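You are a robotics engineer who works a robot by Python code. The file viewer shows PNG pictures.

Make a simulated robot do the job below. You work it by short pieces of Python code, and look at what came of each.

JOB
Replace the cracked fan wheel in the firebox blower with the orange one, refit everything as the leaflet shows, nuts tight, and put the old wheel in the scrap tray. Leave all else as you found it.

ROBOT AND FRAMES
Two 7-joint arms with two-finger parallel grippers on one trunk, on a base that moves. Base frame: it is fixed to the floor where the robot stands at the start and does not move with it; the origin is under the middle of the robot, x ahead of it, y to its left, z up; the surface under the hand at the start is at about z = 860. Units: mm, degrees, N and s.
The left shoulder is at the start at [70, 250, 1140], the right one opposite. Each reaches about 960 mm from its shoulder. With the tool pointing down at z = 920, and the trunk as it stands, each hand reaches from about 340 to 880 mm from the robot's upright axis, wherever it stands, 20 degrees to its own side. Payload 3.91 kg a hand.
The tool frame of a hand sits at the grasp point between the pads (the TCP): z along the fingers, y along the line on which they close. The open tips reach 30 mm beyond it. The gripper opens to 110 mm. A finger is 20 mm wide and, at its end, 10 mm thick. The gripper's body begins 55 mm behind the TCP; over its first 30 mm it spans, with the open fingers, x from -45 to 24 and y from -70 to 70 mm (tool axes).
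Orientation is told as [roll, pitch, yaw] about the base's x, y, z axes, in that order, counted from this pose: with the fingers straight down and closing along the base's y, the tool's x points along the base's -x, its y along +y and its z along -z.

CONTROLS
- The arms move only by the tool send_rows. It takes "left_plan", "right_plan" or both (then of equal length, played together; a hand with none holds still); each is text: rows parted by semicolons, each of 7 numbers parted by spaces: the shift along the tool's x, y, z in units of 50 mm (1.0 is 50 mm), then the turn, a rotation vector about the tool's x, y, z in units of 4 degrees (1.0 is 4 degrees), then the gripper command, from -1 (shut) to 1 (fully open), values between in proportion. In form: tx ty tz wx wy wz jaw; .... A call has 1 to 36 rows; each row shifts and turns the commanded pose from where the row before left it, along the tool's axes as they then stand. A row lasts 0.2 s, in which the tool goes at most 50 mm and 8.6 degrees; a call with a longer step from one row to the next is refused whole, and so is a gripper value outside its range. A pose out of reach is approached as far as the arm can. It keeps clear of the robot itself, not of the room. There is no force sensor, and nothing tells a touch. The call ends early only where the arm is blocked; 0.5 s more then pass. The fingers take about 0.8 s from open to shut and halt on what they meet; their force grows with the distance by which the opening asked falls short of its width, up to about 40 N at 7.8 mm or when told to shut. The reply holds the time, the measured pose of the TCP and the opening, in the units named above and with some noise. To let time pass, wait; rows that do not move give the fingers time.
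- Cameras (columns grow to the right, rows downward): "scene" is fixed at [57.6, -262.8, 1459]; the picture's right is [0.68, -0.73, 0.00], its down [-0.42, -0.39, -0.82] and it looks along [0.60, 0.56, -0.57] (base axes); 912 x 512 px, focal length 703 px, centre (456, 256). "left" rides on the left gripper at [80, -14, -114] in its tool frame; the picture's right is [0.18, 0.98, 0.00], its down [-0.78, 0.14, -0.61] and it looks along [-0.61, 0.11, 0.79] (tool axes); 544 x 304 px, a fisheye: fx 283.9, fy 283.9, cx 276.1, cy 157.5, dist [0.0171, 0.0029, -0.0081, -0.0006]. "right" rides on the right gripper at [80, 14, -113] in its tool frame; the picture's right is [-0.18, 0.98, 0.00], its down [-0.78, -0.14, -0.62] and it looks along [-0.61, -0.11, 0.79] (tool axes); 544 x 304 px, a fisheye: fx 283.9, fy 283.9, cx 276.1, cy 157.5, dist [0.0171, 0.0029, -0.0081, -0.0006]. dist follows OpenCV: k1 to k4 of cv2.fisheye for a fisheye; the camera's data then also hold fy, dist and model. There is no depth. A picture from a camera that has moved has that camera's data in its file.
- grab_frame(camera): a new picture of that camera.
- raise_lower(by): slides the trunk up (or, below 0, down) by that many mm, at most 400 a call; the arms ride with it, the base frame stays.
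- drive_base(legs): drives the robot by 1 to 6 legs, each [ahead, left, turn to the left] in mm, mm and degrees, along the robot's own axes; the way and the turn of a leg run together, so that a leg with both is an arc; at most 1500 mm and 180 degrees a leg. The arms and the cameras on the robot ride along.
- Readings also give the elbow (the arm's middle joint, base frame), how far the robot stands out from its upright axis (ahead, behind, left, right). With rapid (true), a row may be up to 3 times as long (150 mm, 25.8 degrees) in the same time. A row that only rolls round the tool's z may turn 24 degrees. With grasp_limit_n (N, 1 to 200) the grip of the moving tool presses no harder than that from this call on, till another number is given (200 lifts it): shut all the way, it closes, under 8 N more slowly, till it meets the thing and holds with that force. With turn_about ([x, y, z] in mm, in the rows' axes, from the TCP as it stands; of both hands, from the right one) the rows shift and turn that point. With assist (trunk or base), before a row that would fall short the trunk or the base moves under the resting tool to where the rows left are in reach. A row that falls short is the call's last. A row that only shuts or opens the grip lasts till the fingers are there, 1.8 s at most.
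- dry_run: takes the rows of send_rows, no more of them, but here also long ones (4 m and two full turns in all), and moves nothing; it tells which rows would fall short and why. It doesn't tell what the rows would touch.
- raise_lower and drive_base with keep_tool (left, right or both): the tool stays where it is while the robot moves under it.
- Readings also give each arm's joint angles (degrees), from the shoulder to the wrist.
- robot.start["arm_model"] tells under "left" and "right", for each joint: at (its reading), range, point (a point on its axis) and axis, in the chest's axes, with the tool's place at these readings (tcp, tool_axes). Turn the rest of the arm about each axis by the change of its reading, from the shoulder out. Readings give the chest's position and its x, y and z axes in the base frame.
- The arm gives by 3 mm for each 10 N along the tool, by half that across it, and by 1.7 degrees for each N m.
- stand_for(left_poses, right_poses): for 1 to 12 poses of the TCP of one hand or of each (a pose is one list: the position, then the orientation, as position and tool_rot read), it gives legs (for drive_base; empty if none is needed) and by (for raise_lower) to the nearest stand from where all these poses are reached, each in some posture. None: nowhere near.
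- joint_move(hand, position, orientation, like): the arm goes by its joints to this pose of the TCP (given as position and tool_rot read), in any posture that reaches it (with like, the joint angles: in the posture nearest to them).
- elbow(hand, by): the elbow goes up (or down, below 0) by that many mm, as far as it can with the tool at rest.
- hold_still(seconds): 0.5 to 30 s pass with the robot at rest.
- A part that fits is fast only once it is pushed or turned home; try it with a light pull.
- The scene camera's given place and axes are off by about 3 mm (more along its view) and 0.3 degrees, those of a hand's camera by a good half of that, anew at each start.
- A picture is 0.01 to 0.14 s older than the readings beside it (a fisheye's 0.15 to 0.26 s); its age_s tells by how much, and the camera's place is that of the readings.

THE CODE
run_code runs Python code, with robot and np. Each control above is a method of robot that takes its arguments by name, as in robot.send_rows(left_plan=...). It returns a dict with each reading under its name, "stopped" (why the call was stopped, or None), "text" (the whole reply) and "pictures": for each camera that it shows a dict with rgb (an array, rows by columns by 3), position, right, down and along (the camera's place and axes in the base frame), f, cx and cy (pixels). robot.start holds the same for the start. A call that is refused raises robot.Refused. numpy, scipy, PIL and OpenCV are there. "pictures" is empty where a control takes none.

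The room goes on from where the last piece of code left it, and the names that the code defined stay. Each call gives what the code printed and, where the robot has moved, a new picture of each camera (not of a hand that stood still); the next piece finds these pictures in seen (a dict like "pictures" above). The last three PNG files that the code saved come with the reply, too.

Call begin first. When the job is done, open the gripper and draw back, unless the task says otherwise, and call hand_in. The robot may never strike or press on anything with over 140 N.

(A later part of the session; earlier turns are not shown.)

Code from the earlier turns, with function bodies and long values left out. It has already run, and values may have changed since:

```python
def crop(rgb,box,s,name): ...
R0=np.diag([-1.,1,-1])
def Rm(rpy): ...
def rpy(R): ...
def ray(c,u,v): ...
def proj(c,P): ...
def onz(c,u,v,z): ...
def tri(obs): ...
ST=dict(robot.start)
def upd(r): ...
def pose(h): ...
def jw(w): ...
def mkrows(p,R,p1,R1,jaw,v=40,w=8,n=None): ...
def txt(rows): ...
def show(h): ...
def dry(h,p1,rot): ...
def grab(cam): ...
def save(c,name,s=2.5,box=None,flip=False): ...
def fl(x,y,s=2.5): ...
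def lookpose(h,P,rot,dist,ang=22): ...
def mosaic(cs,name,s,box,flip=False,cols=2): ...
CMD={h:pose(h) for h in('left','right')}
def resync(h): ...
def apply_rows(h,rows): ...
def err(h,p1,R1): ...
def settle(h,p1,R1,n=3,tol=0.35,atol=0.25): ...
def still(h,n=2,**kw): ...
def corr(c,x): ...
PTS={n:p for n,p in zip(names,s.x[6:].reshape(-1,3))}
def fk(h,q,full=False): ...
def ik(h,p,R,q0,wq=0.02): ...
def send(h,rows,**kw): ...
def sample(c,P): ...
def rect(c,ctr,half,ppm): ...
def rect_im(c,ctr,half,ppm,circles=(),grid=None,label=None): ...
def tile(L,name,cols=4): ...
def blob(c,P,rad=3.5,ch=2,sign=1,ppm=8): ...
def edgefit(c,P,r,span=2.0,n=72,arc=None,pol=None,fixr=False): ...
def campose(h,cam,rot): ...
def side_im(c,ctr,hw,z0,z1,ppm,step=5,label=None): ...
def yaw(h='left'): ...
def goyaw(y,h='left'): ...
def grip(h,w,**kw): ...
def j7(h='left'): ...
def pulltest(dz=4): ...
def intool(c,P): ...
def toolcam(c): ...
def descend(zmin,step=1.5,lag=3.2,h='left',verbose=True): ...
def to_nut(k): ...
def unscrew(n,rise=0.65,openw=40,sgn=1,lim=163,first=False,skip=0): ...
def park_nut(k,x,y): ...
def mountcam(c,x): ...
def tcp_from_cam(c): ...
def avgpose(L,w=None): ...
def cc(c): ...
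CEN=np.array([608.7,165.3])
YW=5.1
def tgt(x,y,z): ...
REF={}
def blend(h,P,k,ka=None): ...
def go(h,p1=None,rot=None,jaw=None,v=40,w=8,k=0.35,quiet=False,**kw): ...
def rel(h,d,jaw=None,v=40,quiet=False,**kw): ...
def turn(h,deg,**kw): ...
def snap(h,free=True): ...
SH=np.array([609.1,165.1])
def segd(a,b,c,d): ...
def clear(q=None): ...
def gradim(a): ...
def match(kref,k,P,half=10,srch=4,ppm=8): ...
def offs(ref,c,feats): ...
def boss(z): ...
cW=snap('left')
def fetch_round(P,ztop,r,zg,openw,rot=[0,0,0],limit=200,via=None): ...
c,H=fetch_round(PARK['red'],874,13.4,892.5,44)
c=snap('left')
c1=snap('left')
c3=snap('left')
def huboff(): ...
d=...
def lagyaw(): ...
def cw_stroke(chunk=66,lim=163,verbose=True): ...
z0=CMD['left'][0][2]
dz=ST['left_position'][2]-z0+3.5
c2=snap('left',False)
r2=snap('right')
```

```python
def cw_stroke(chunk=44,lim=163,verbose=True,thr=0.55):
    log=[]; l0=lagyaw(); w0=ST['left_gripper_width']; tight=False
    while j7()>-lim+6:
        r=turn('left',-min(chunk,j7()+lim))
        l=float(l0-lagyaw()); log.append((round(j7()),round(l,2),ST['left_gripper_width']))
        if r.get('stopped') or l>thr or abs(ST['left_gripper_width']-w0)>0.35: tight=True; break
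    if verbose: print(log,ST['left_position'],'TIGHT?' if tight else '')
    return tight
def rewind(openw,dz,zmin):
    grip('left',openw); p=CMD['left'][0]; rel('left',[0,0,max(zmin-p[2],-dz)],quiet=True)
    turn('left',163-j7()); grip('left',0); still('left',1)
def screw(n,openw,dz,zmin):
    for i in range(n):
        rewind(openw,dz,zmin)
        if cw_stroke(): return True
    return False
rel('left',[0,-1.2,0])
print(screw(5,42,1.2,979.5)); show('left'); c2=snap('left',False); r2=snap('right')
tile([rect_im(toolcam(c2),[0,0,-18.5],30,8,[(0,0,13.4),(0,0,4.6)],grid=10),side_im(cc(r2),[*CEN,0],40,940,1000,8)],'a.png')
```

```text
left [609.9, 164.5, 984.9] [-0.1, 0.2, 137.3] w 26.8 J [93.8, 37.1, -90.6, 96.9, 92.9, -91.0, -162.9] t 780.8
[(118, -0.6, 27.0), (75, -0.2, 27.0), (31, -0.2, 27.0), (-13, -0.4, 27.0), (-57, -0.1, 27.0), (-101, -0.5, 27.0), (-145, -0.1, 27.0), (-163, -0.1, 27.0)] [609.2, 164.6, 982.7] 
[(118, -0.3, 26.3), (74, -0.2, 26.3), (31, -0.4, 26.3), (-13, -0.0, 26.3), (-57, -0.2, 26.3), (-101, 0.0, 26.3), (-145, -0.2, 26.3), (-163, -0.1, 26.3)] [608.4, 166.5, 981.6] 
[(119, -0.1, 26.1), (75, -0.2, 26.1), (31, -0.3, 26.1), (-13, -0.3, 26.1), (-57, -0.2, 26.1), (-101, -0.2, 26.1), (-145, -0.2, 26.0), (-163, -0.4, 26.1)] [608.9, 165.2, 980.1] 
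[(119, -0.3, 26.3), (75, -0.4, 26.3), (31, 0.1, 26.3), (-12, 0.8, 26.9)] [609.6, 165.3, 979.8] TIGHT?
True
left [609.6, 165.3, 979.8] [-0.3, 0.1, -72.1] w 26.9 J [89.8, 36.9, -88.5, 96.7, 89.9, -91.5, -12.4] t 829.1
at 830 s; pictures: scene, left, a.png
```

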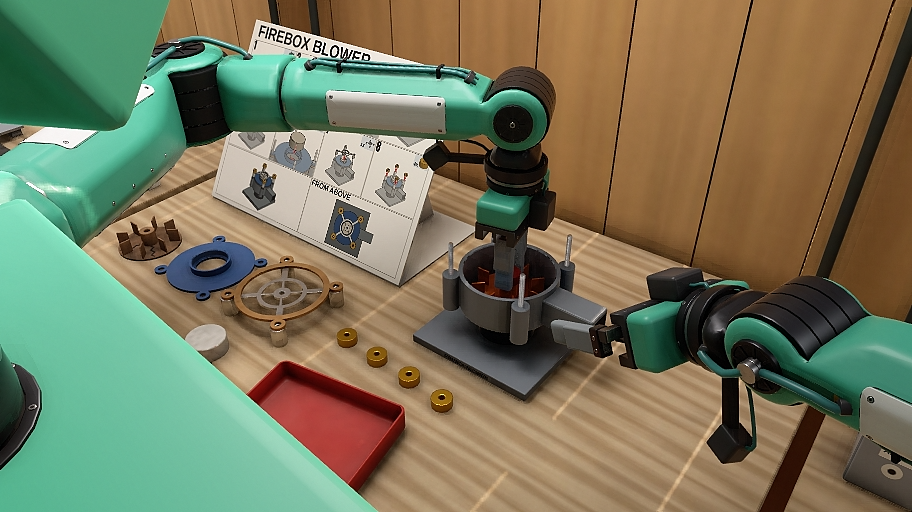

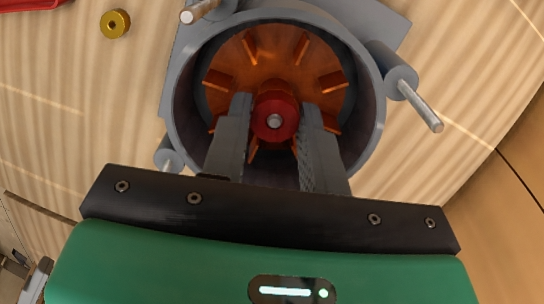

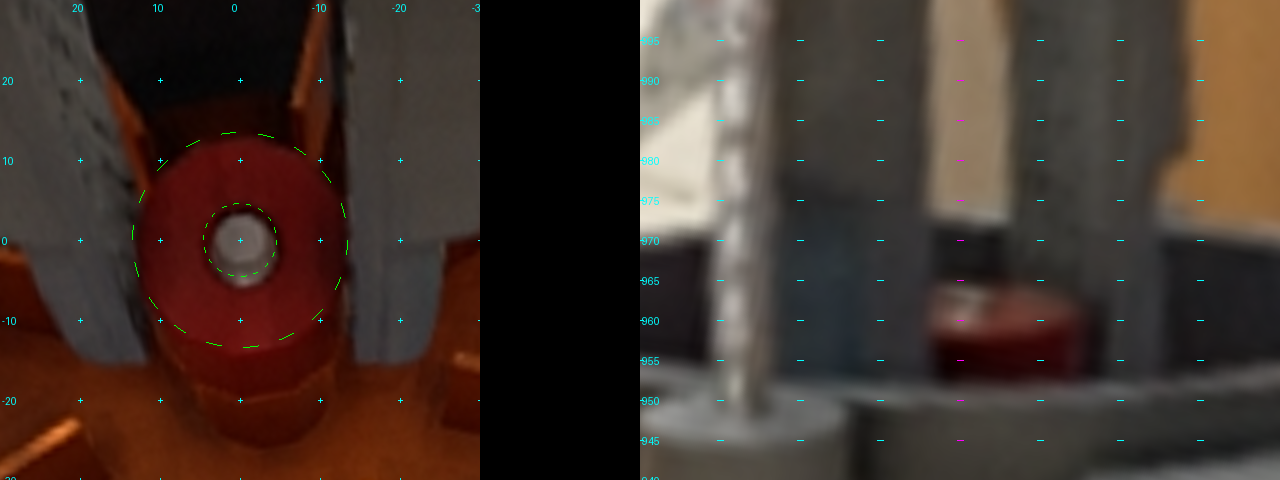

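```python
def confirm(n=8,step=5):
    log=[]
    for i in range(n):
        turn('left',-step); log.append((round(j7()),round(float(-lagyaw()),2),ST['left_gripper_width']))
    print(log)
confirm(); c3=snap('left',False)
grip('left',42); still('left'); print('free lag',-lagyaw()); rel('left',[0,0,25],v=8); goyaw(YW); c4=snap('left'); r4=snap('right')
print(edgefit(cc(c4),[*SH,960.5],13.6,2,arc=(-100,100)),c4['tcp'][0])
tile([rect_im(cc(c4),[*SH,960.5],55,6,[(*SH,13.4)],grid=10),side_im(cc(r4),[*CEN,0],40,940,1000,8)],'a.png')
```

```text
[(-18, 0.96, 26.9), (-22, 0.76, 26.7), (-28, 0.76, 26.4), (-32, 0.86, 25.9), (-37, 1.06, 26.3), (-42, 1.06, 26.8), (-47, 0.86, 26.7), (-53, 0.56, 26.6)]
free lag 0.05559725413487087
left [609.2, 164.9, 1002.8] [-0.1, 0.2, -113.1] w 41.5 J [91.6, 36.8, -86.5, 96.7, 91.6, -94.4, -53.1] t 837.6
(array([608.49, 165.24, 960.5 ]), np.float64(13.846929643914526), 0.8472222222222222) [ 608.6   164.88 1004.71]
at 840 s; pictures: scene, left, a.png
```

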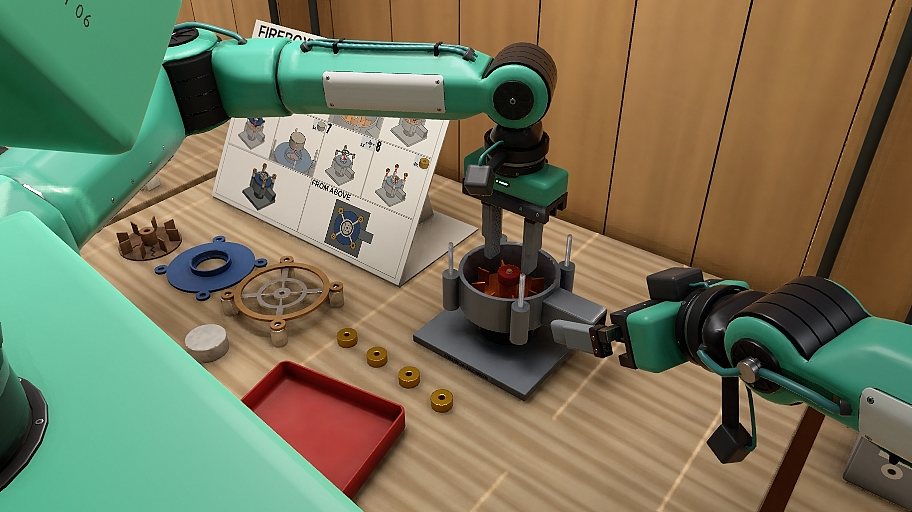

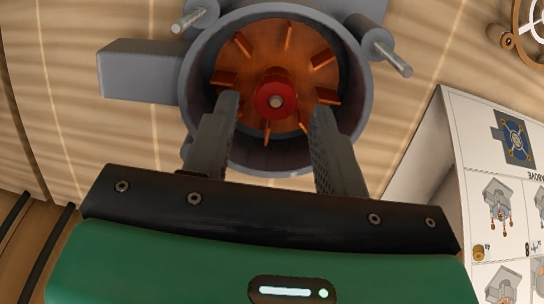

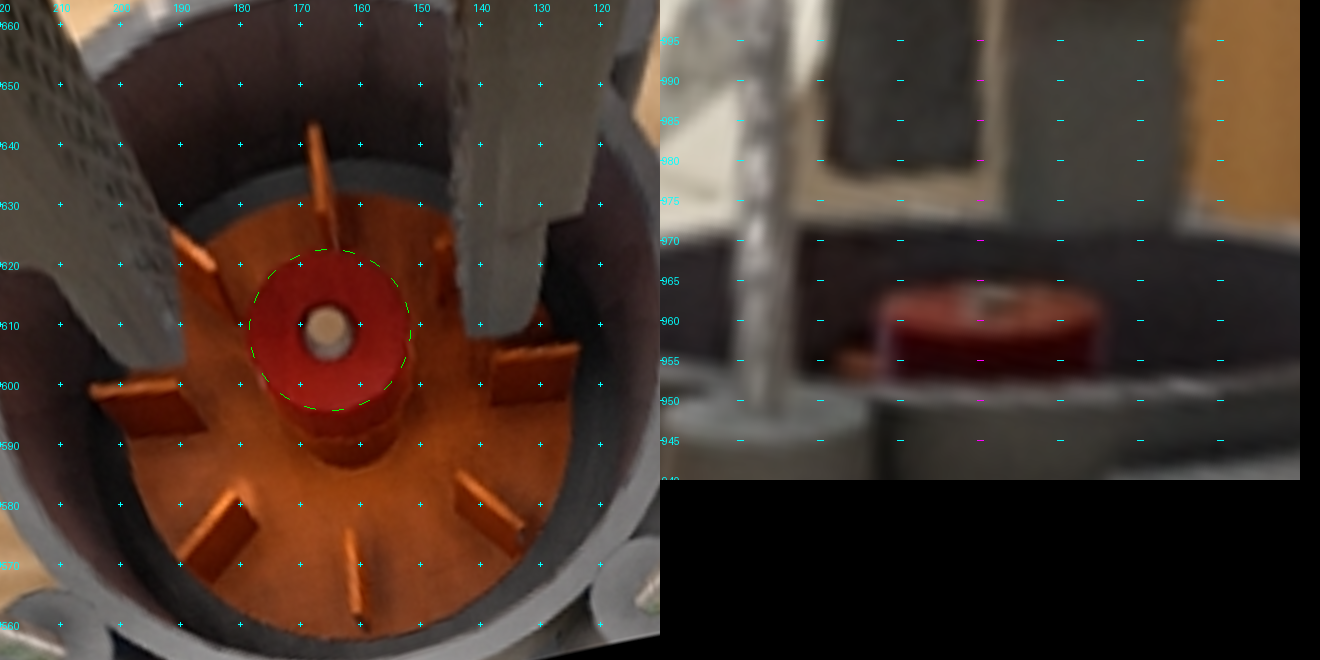

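```python
go('left',[*SH,1072],[0,0,YW],jaw=jw(72),v=25); go('left',[480,330,1072]); GP=np.array([447.5,419.5]); go('left',[*GP,1000]); 
for z in (960,930):
    go('left',[*GP,z],v=20); c=snap('left'); E=edgefit(cc(c),[*GP,889],53.3,2.5,arc=(115,255),fixr=True); E2=edgefit(cc(c),[*GP,889],61.8,2.5,arc=(110,260),fixr=True); print(E,E2,c['tcp'][0])
GP=E[0][:2]
go('left',[*GP,908],v=5); c=snap('left')
def ringtool(k,z): return edgefit(toolcam(k),[0,0,z],53.3,2.5,arc=(115,245),fixr=True)
print(ringtool(c,889-c['tcp'][0][2]),ringtool(REF['gasket'][0],-18.5),c['tcp'][0])
tile([rect_im(toolcam(k),[0,0,-18.5],70,5,[(0,0,62),(0,0,53.3)],grid=10) for k in (REF['gasket'][0],c)],'a.png')
```

```text
left [608.6, 164.1, 1072.2] [0.0, 0.0, 5.3] w 71.7 J [98.9, 36.0, -85.3, 94.6, 97.9, -99.2, 64.7] t 841.1
left [479.1, 329.8, 1072.2] [-0.1, 0.0, 5.1] w 71.7 J [100.2, 66.2, -82.2, 118.3, 101.9, -102.8, 58.9] t 842.8
left [447.8, 421.1, 999.9] [0.1, 0.0, 5.3] w 71.7 J [92.3, 81.0, -84.3, 121.2, 94.4, -96.6, 45.7] t 844.5
left [447.3, 419.2, 959.6] [0.1, 0.0, 5.3] w 71.7 J [88.0, 81.4, -86.3, 121.8, 90.6, -91.6, 45.6] t 845.5
(array([449.12, 420.64, 889.  ]), 53.3, 0.9305555555555556) (array([449.32, 420.71, 889.  ]), 61.8, 0.6111111111111112) [447.59 419.47 959.1 ]
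left [448.0, 419.9, 930.7] [0.1, 0.0, 5.3] w 71.7 J [84.9, 81.3, -87.7, 121.6, 87.8, -88.0, 45.6] t 847.4
(array([449.08, 420.86, 889.  ]), 53.3, 0.9305555555555556) (array([449.35, 420.86, 889.  ]), 61.8, 0.7361111111111112) [448.4  419.7  930.57]
left [448.1, 420.8, 908.7] [0.1, 0.0, 5.3] w 71.7 J [82.5, 81.1, -88.9, 121.0, 85.7, -85.2, 45.4] t 849.4
(array([ -0.05,  -0.3 , -19.24]), 53.3, 1.0) (array([  0.22,  -0.46, -18.5 ]), 53.3, 0.8333333333333334) [449.05 420.72 908.24]
at 850 s; pictures: scene, left, a.png
```

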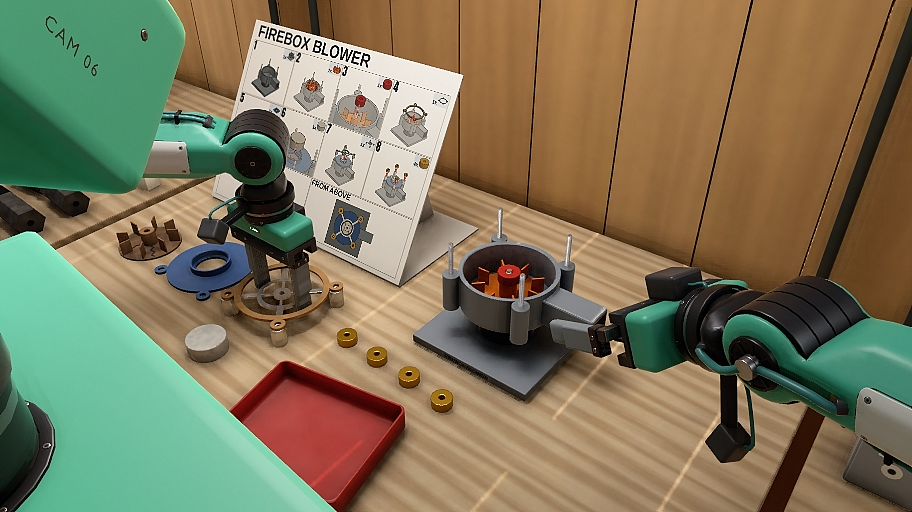

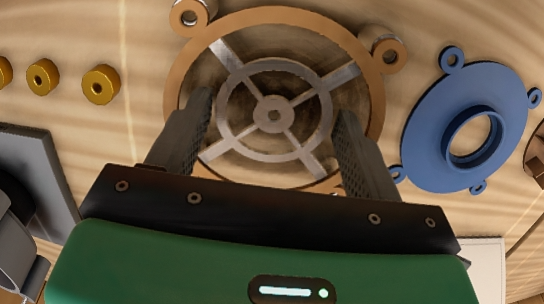

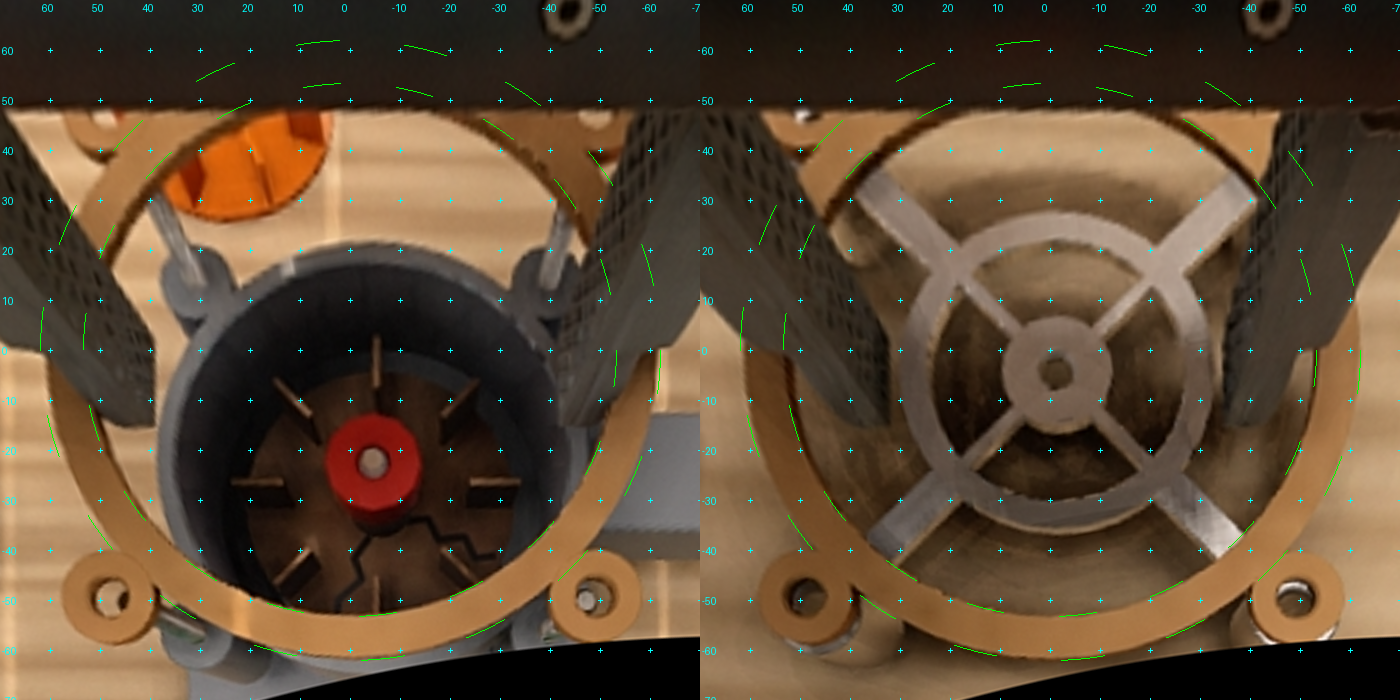

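```python
rel('left',[0,0,-0.5])
for w in (82,86,90): grip('left',w); still('left')
show('left'); rel('left',[0,0,20],v=3); c1=snap('left')
def ears(k,z,r=4.4):
    o=[]
    for y in (49.5,-49.5):
        E=edgefit(toolcam(k),[-49.5,y,z],9.3,2.5,arc=(110,330) if y<0 else (30,250),fixr=True); o.append(np.r_[E[0][:2],E[2]])
    return np.array(o)
print(ringtool(c1,-18.5)); print(ears(c1,-18.5),ears(REF['gasket'][0],-18.5))
rel('left',[0,0,140],v=20); go('left',[530,280,1070],v=20); go('left',[*SH,1065],v=20); snap('left'); go('left',[*SH,1048],v=8); snap('left'); go('left',[*SH,1036],v=5); c2=snap('left'); r2=snap('right')
def shafttool(k):
    E=edgefit(toolcam(k),[0,0,960.7-k['tcp'][0][2]],13.5,2.5,arc=(-100,100),fixr=True); return E
print(ringtool(c2,-18.5),ears(c2,-18.5),shafttool(c2),shafttool(REF['gasket'][0]),c2['tcp'][0],REF['gasket'][0]['tcp'][0])
side_im(cc(r2),[*CEN,0],90,980,1030,8).save('b.png')
tile([rect_im(toolcam(k),[0,0,-18.5],70,5,[(0,0,62),(0,0,53.3)],grid=10) for k in (REF['gasket'][0],c2)],'a.png')
```

```text
left [449.1, 420.6, 907.0] [0.1, 0.0, 5.3] w 71.7 J [82.5, 81.1, -88.8, 121.2, 85.7, -85.2, 45.5] t 850.3
left [449.5, 420.6, 906.7] [0.4, -0.1, 4.8] w 86.9 J [82.5, 81.0, -88.8, 121.3, 85.3, -85.2, 45.2] t 853.6
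left [449.2, 419.5, 927.3] [0.4, -0.1, 4.8] w 86.7 J [83.9, 81.2, -87.1, 121.5, 87.2, -87.7, 45.1] t 855.5
(array([  0.17,  -0.37, -18.5 ]), 53.3, 0.8611111111111112)
[[-49.75  49.05   0.92]
 [-49.06 -50.15   0.81]] [[-49.38  48.4    0.88]
 [-49.23 -49.2    0.75]]
left [448.7, 418.9, 1068.4] [0.3, -0.2, 4.8] w 86.7 J [94.0, 79.1, -75.8, 119.2, 99.4, -105.2, 46.2] t 857.7
left [528.3, 279.7, 1070.4] [0.4, -0.1, 4.9] w 86.7 J [95.3, 55.1, -77.3, 110.7, 98.7, -104.9, 61.8] t 860.1
left [607.6, 165.1, 1065.1] [0.0, -0.2, 5.2] w 86.7 J [94.4, 35.5, -79.0, 94.7, 94.4, -103.0, 65.2] t 862.1
left [607.7, 165.5, 1048.2] [-0.1, -0.2, 5.2] w 86.7 J [92.9, 35.9, -79.5, 95.4, 93.2, -101.7, 65.2] t 863.7
left [608.7, 164.9, 1035.6] [0.0, -0.2, 5.2] w 86.7 J [91.9, 36.1, -79.8, 95.8, 92.3, -100.8, 65.3] t 865.3
(array([  0.23,  -0.36, -18.5 ]), 53.3, 0.8888888888888888) [[-49.72  48.91   0.85]
 [-49.08 -50.21   0.67]] (array([  0.53,   0.58, -75.82]), 13.5, 0.8472222222222222) (array([  1.97,  -0.31, -74.88]), 13.5, 0.9583333333333334) [ 608.77  165.26 1036.52] [ 608.08  165.24 1035.58]
at 866 s; pictures: scene, left, b.png, a.png
```

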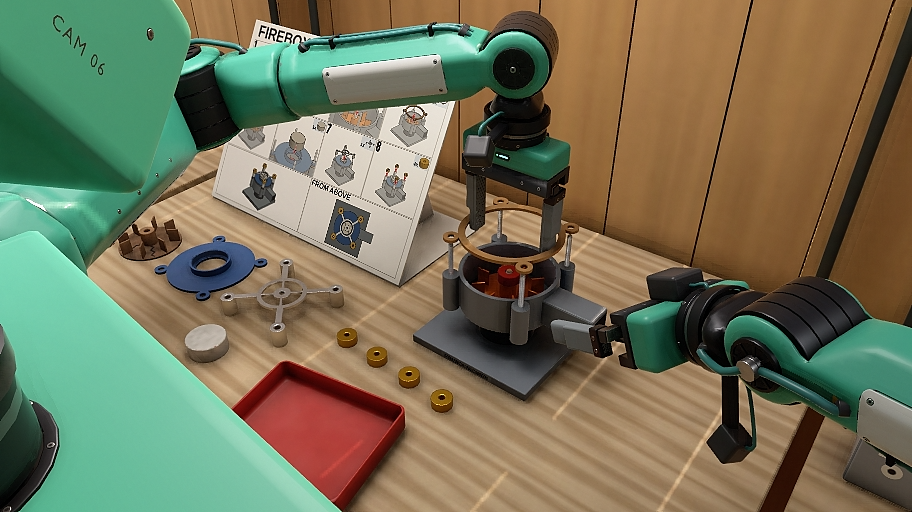

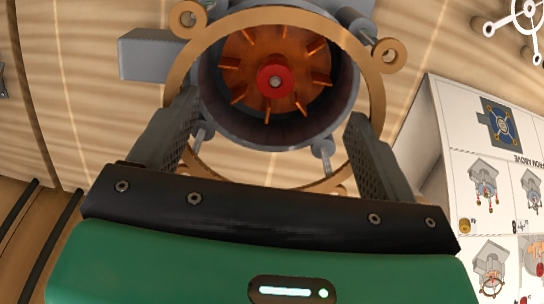

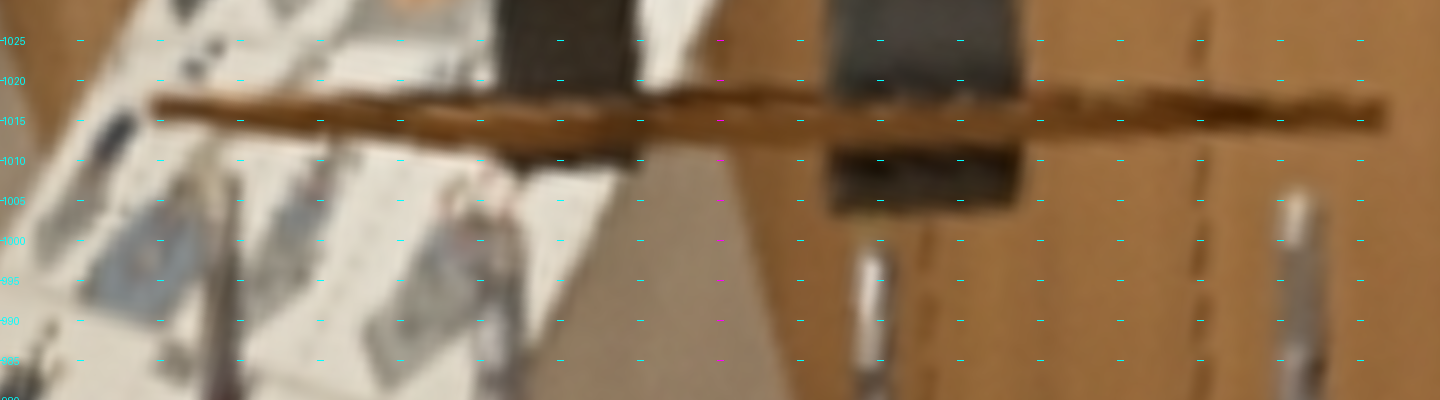

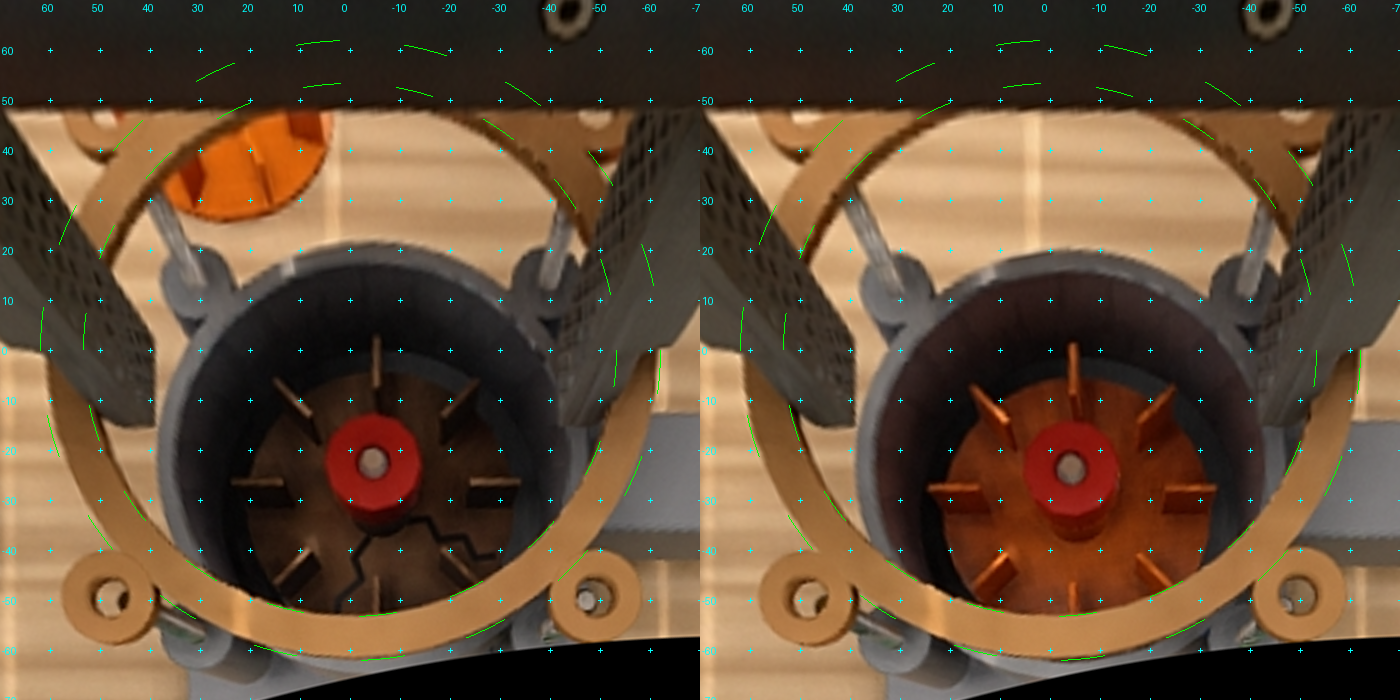

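```python
turn('left',-0.4); rel('left',[0.3,0.5,-3.5],v=2); c1=snap('left'); print(shafttool(c1),c1['tcp'][0])
rel('left',[0,0,-6],v=1.5); c2=snap('left',False); r2=snap('right'); print(ringtool(c2,-18.5),ears(c2,-18.5))
side_im(cc(r2),[*CEN,0],90,980,1030,8).save('b.png')
tile([rect_im(toolcam(k),[0,0,-18.5],70,5,[(0,0,62),(0,0,53.3)],grid=10) for k in (c1,c2)],'a.png')
```

```text
left [609.3, 166.1, 1033.6] [0.0, 0.0, 4.8] w 86.7 J [91.6, 36.1, -79.9, 95.6, 92.0, -100.6, 64.5] t 867.5
(array([ -0.8 ,   0.05, -72.33]), 13.5, 0.7638888888888888) [ 609.58  165.47 1033.03]
left [609.5, 164.6, 1027.0] [0.0, 0.0, 4.8] w 86.7 J [91.1, 36.2, -80.1, 96.0, 91.7, -100.2, 64.7] t 869.3
(array([  0.21,  -0.34, -18.5 ]), 53.3, 0.8611111111111112) [[-49.72  48.9    0.85]
 [-49.03 -50.14   0.69]]
at 870 s; pictures: scene, left, b.png, a.png
```

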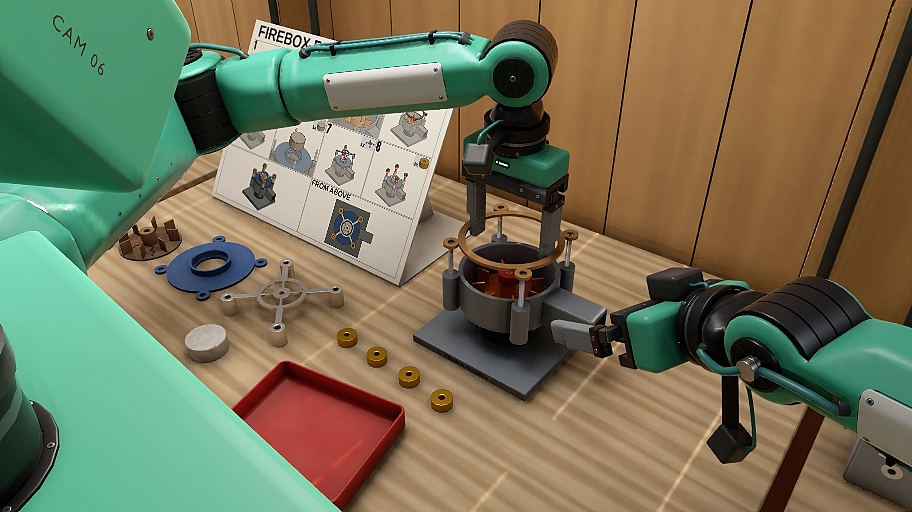

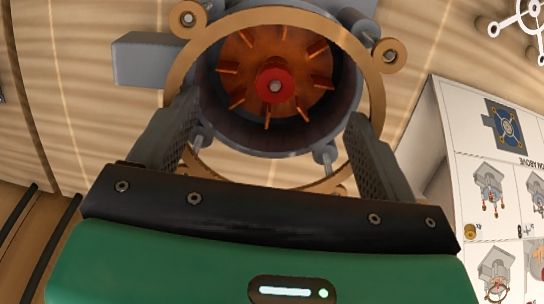

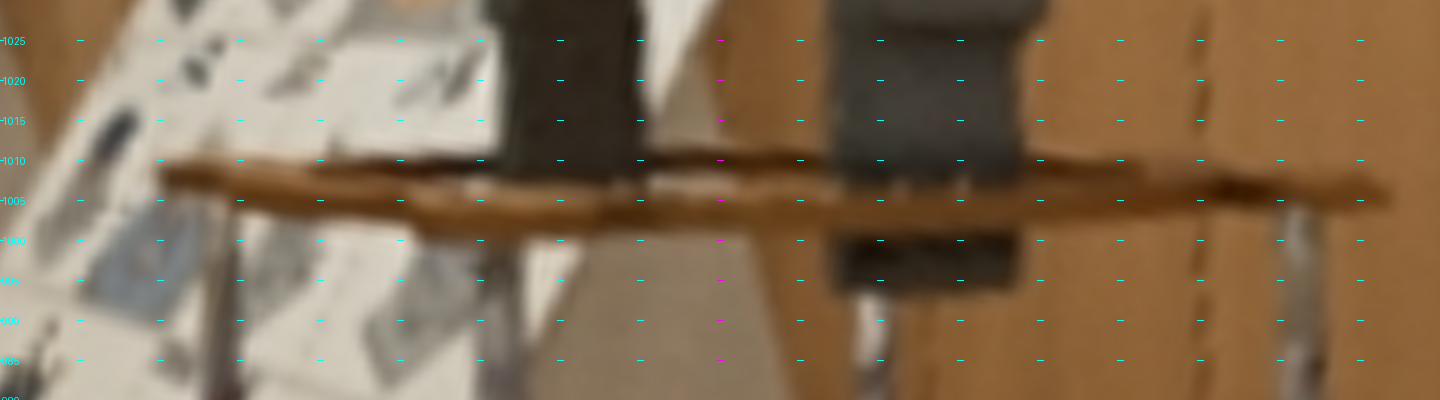

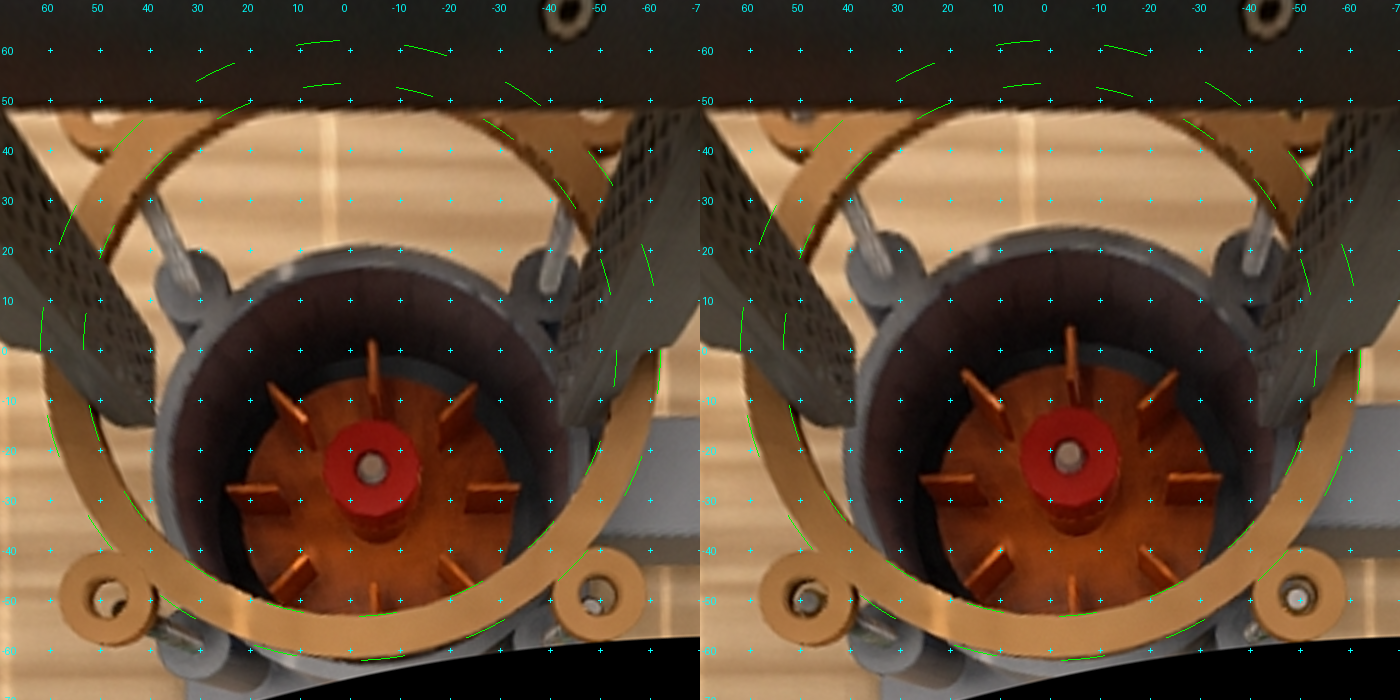

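```python
rel('left',[-0.3,0,-12],v=2); c1=snap('left',False); print(ringtool(c1,-18.5),ears(c1,-18.5))
rel('left',[0,0,986.3-CMD['left'][0][2]],v=3); c2=snap('left',False); print(ringtool(c2,-18.5),ears(c2,-18.5))
grip('left',70); still('left'); rel('left',[0,0,30],v=6); go('left',[600,175,1068],[0,0,YW],jaw=jw(80),v=20); c3=snap('left'); r3=snap('right')
print(edgefit(cc(c3),[*CEN,968],62,2,arc=(-130,130)),edgefit(cc(c3),[*CEN,968],53.5,2,arc=(90,270)))
side_im(cc(r3),[*CEN,0],90,940,1020,7).save('b.png'); rect_im(cc(c3),[*CEN,968],75,6,[(*CEN,62),(*CEN,53.3)],grid=10).save('a.png')
```

```text
left [608.9, 165.6, 1016.9] [0.0, 0.0, 4.8] w 86.7 J [89.9, 36.3, -80.9, 96.0, 90.6, -98.9, 64.5] t 871.9
(array([  0.19,  -0.19, -18.5 ]), 53.3, 0.9305555555555556) [[-49.69  48.94   0.89]
 [-49.11 -50.2    0.79]]
left [609.6, 165.2, 986.9] [0.0, 0.0, 4.8] w 86.7 J [87.4, 36.6, -81.8, 96.7, 88.4, -96.7, 64.5] t 874.7
(array([  0.19,  -0.21, -18.5 ]), 53.3, 1.0) [[-49.59  48.92   0.79]
 [-49.25 -50.32   0.67]]
left [610.8, 165.4, 1017.0] [0.0, 0.1, 4.8] w 69.7 J [89.5, 36.1, -79.5, 95.8, 90.4, -100.1, 64.4] t 878.3
left [600.2, 176.8, 1068.3] [0.0, 0.1, 4.8] w 79.7 J [96.1, 37.4, -79.8, 96.1, 96.2, -103.1, 64.5] t 879.4
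(array([609.79, 165.51, 968.  ]), np.float64(61.66651450251834), 0.7638888888888888) (array([609.59, 165.64, 968.  ]), np.float64(53.213703049633345), 1.0)
at 880 s; pictures: scene, left, b.png, a.png
```

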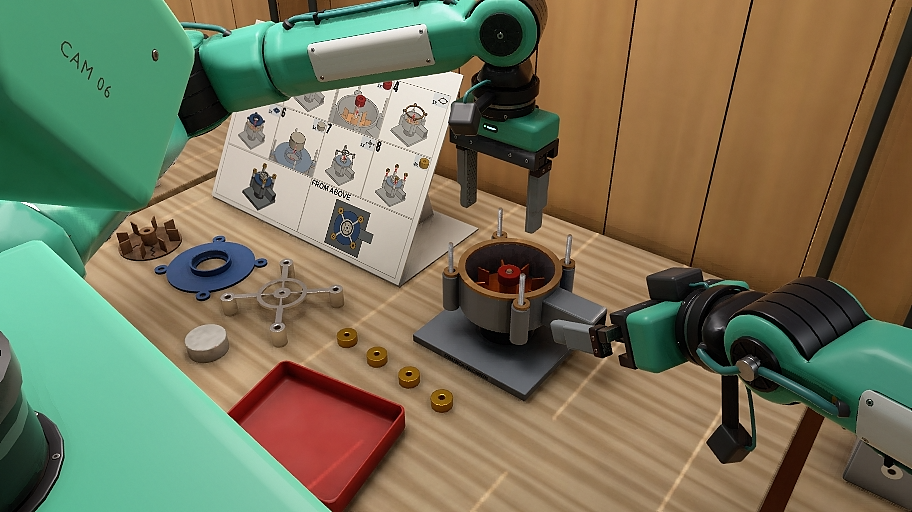

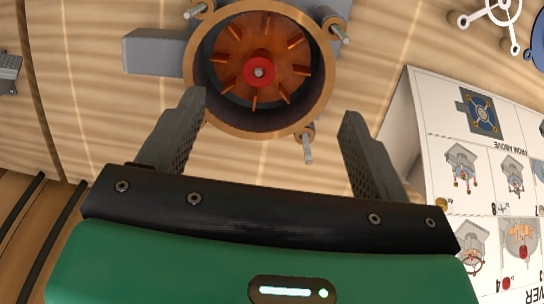

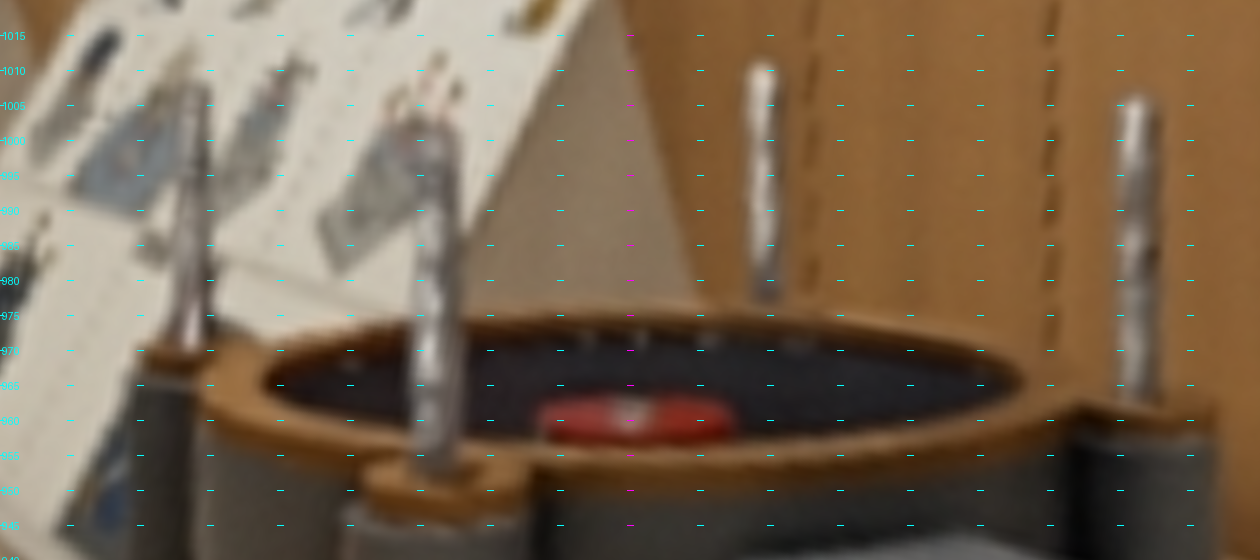

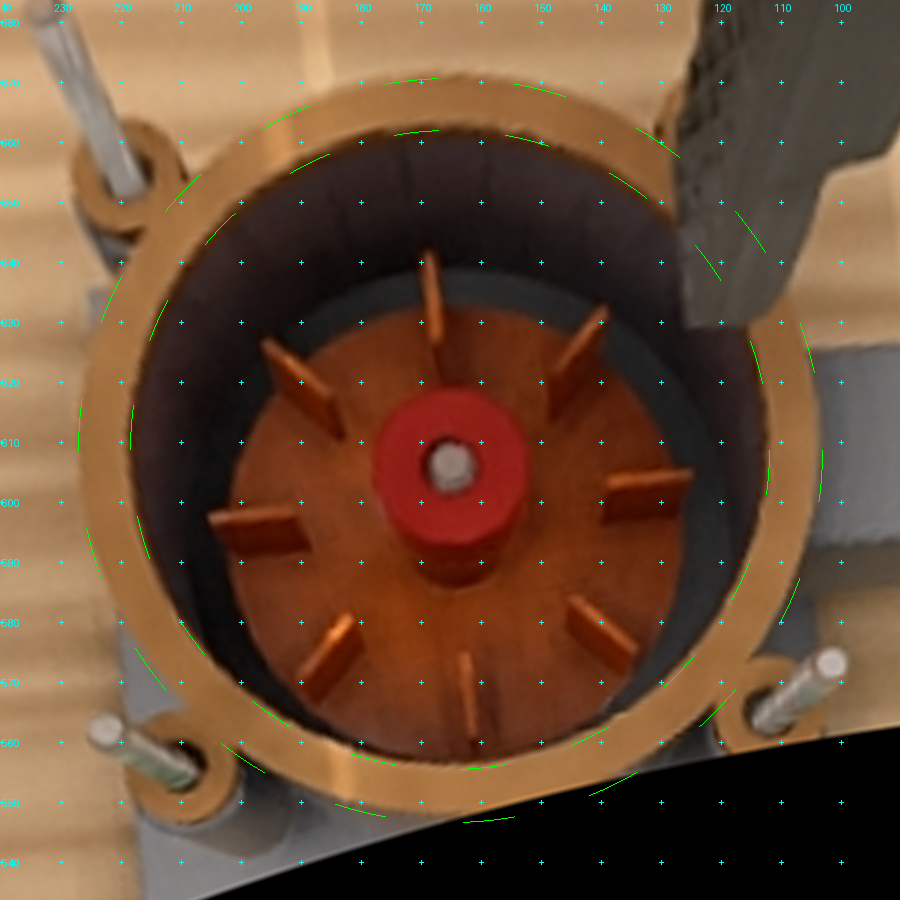

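```python
go('left',[480,330,1072],[0,0,YW]); CP=np.array([429.7,574.7]); go('left',[430,520,1030]); go('left',[*CP,970])
for z in (945,920):
    go('left',[*CP,z],v=20); c=snap('left'); E=edgefit(cc(c),[*CP,863.2],61.8,2.5,arc=(150,210),fixr=True); E2=edgefit(cc(c),[*CP,863.2],61.8,2.5,arc=(-30,30),fixr=True)
    Es=[edgefit(cc(c),np.r_[CP+70*np.array([np.cos(a),np.sin(a)]),863.2],9.3,2.5,arc=(np.degrees(a)-110,np.degrees(a)+110),fixr=True) for a in np.radians([140.1,230.1])]
    print(E,E2,Es,c['tcp'][0])
go('left',[*CP,895.8],v=5); c=snap('left')
print(ears(c,863.2-c['tcp'][0][2]),ears(REF['cover'][0],-32),c['tcp'][0])
tile([rect_im(toolcam(k),[0,0,-32],70,5,[(0,0,62),(-49.5,49.5,9.3),(-49.5,-49.5,9.3)],grid=10) for k in (REF['cover'][0],c)],'a.png')
```

```text
left [481.3, 331.5, 1072.2] [0.1, 0.1, 4.7] w 79.7 J [94.5, 65.5, -75.0, 117.7, 100.7, -105.9, 58.6] t 881.9
left [430.8, 520.0, 1031.7] [-0.1, 0.1, 5.1] w 79.7 J [86.9, 90.0, -73.6, 113.7, 95.4, -102.1, 29.5] t 884.4
left [428.9, 574.5, 971.8] [-0.1, 0.1, 5.1] w 79.7 J [80.9, 93.8, -77.7, 108.7, 91.6, -92.8, 20.1] t 885.5
left [429.6, 574.4, 945.2] [-0.1, 0.1, 5.1] w 79.7 J [78.5, 93.8, -79.5, 108.8, 90.4, -88.8, 20.3] t 886.4
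(array([432.3 , 579.23, 863.2 ]), 61.8, 0.5) (array([431.38, 575.78, 863.2 ]), 61.8, 1.0) [(array([377.35, 621.07, 863.2 ]), 9.3, 0.7916666666666666), (array([386.46, 522.09, 863.2 ]), 9.3, 0.3333333333333333)] [429.87 574.21 944.79]
left [428.8, 573.5, 921.4] [-0.1, 0.1, 5.1] w 79.7 J [76.3, 93.7, -81.1, 108.9, 89.3, -85.1, 20.4] t 887.9
(array([430.55, 575.38, 863.2 ]), 61.8, 0.6527777777777778) (array([431.77, 576.31, 863.2 ]), 61.8, 0.9444444444444444) [(array([377.25, 621.59, 863.2 ]), 9.3, 0.8472222222222222), (array([386.27, 522.16, 863.2 ]), 9.3, 0.5694444444444444)] [429.21 574.09 920.76]
left [429.3, 575.1, 895.4] [-0.1, 0.1, 5.1] w 79.7 J [74.0, 93.1, -82.7, 108.2, 88.1, -81.5, 20.4] t 889.9
[[-49.15  49.44   0.51]
 [-48.51 -48.13   0.78]] [[-49.39  49.41   0.83]
 [-49.03 -49.81   0.67]] [429.27 574.82 894.96]
at 890 s; pictures: scene, left, a.png
```

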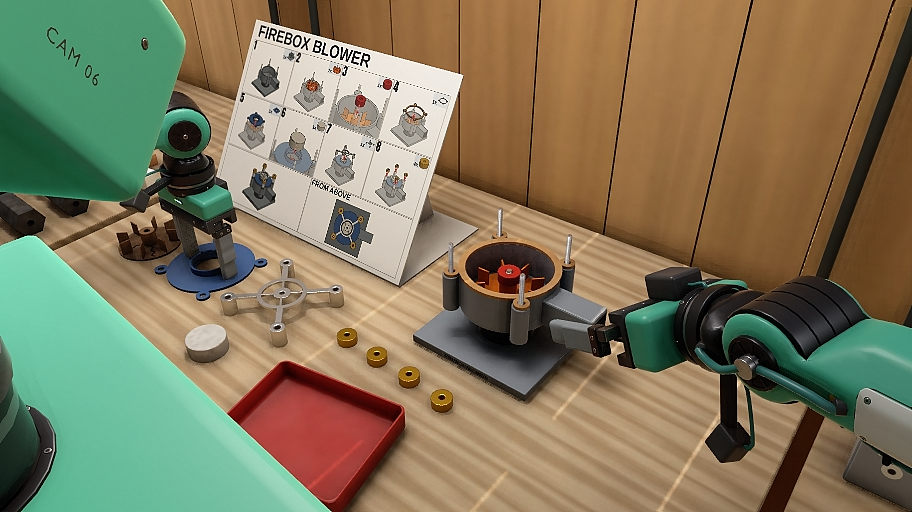

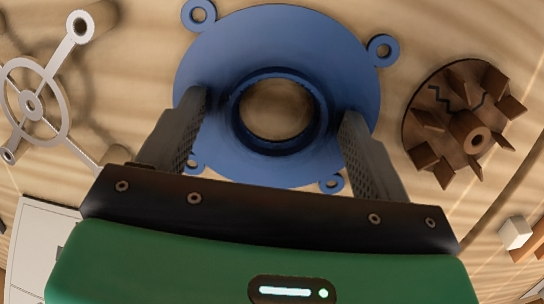

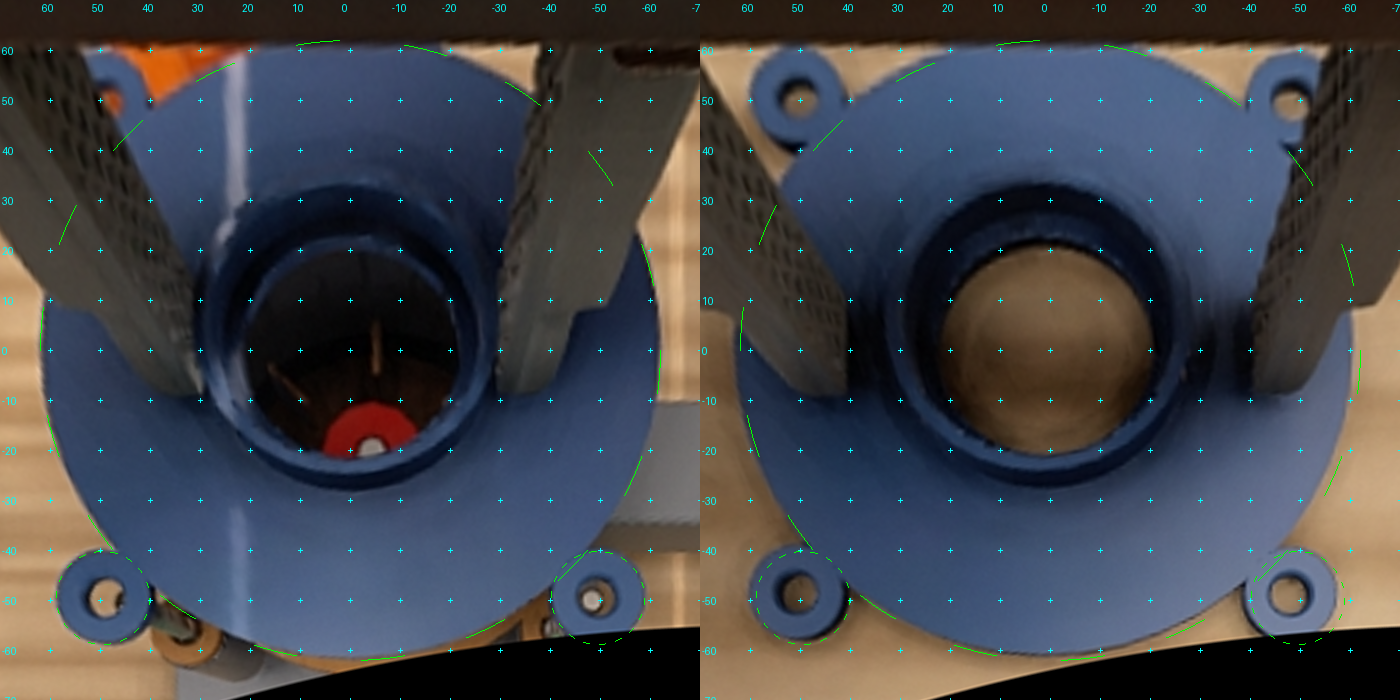

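```python
rel('left',[0.6,1.2,0]); grip('left',0,grasp_limit_n=30); still('left'); show('left')
rel('left',[0,0,25],v=5); c1=snap('left'); print(ears(c1,-32))
go('left',[430,560,1000],v=25); go('left',[450,420,1060],v=25); go('left',[530,280,1080],v=20); go('left',[*SH,1078],v=20); snap('left'); go('left',[*SH,1062],v=8); snap('left'); go('left',[*SH,1048],v=5); c2=snap('left'); r2=snap('right')
print(ears(c2,-32),ears(REF['cover'][0],-32),c2['tcp'][0],REF['cover'][0]['tcp'][0],rpy(c2['tcp'][1]),rpy(REF['cover'][0]['tcp'][1]))
e=offs(REF['cover'][0],c2,[(np.r_[SH,961],4),(np.r_[PTS['B'][:2],968],7),(np.array([588,62,947.]),12)])
side_im(cc(r2),[*CEN,0],90,980,1030,8).save('b.png')
tile([rect_im(toolcam(k),[0,0,-32],70,5,[(0,0,62),(-49.5,49.5,9.3),(-49.5,-49.5,9.3)],grid=10) for k in (REF['cover'][0],c2)],'a.png')
```

```text
left [431.1, 575.2, 894.8] [-0.1, 0.1, 5.1] w 79.7 J [74.0, 93.0, -82.7, 107.9, 88.1, -81.4, 20.3] t 890.8
left [431.2, 575.2, 895.2] [0.0, 0.1, 5.1] w 57.4 J [74.0, 93.0, -82.6, 107.9, 88.1, -81.5, 20.3] t 892.7
left [431.2, 574.2, 920.4] [-0.1, 0.1, 5.1] w 57.4 J [75.3, 93.4, -80.1, 108.4, 89.3, -85.1, 20.3] t 894.2
[[-50.07  49.61   0.86]
 [-47.99 -48.6    0.32]]
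left [429.6, 559.5, 1001.3] [0.1, 0.1, 5.0] w 57.4 J [79.8, 92.7, -71.9, 110.0, 93.1, -97.2, 22.7] t 895.9
left [449.4, 419.0, 1061.4] [0.0, 0.1, 5.0] w 57.4 J [84.0, 78.3, -65.4, 118.9, 98.2, -106.9, 46.7] t 897.8
left [530.7, 279.9, 1078.8] [0.0, 0.1, 5.2] w 57.4 J [93.9, 54.6, -74.9, 110.0, 98.5, -106.3, 62.0] t 900.1
left [611.3, 166.9, 1075.6] [0.3, -0.1, 5.1] w 57.4 J [96.6, 35.7, -81.2, 94.1, 95.9, -102.3, 64.5] t 902.6
left [608.0, 166.3, 1062.7] [0.3, -0.1, 5.1] w 57.4 J [95.4, 36.0, -81.4, 95.1, 95.1, -101.3, 65.1] t 904.7
left [607.2, 165.1, 1047.4] [0.3, -0.1, 5.1] w 57.4 J [94.2, 36.1, -81.9, 95.5, 94.0, -100.2, 65.2] t 906.2
[[-49.97  49.45   0.83]
 [-49.84 -49.43   0.68]] [[-49.39  49.41   0.83]
 [-49.03 -49.81   0.67]] [ 608.01  165.04 1047.87] [ 608.09  164.95 1047.2 ] [ 0.19 -0.12  5.11] [-0.06  0.16  5.06]
  feat [609. 165. 961.] TCP off [ 0.43 -0.91] q 0.86
  feat [555. 210. 968.] TCP off [-0.2  -1.41] q 0.74
  feat [588.  62. 947.] TCP off [ 0.18 -0.41] q 0.96
at 907 s; pictures: scene, left, b.png, a.png
```

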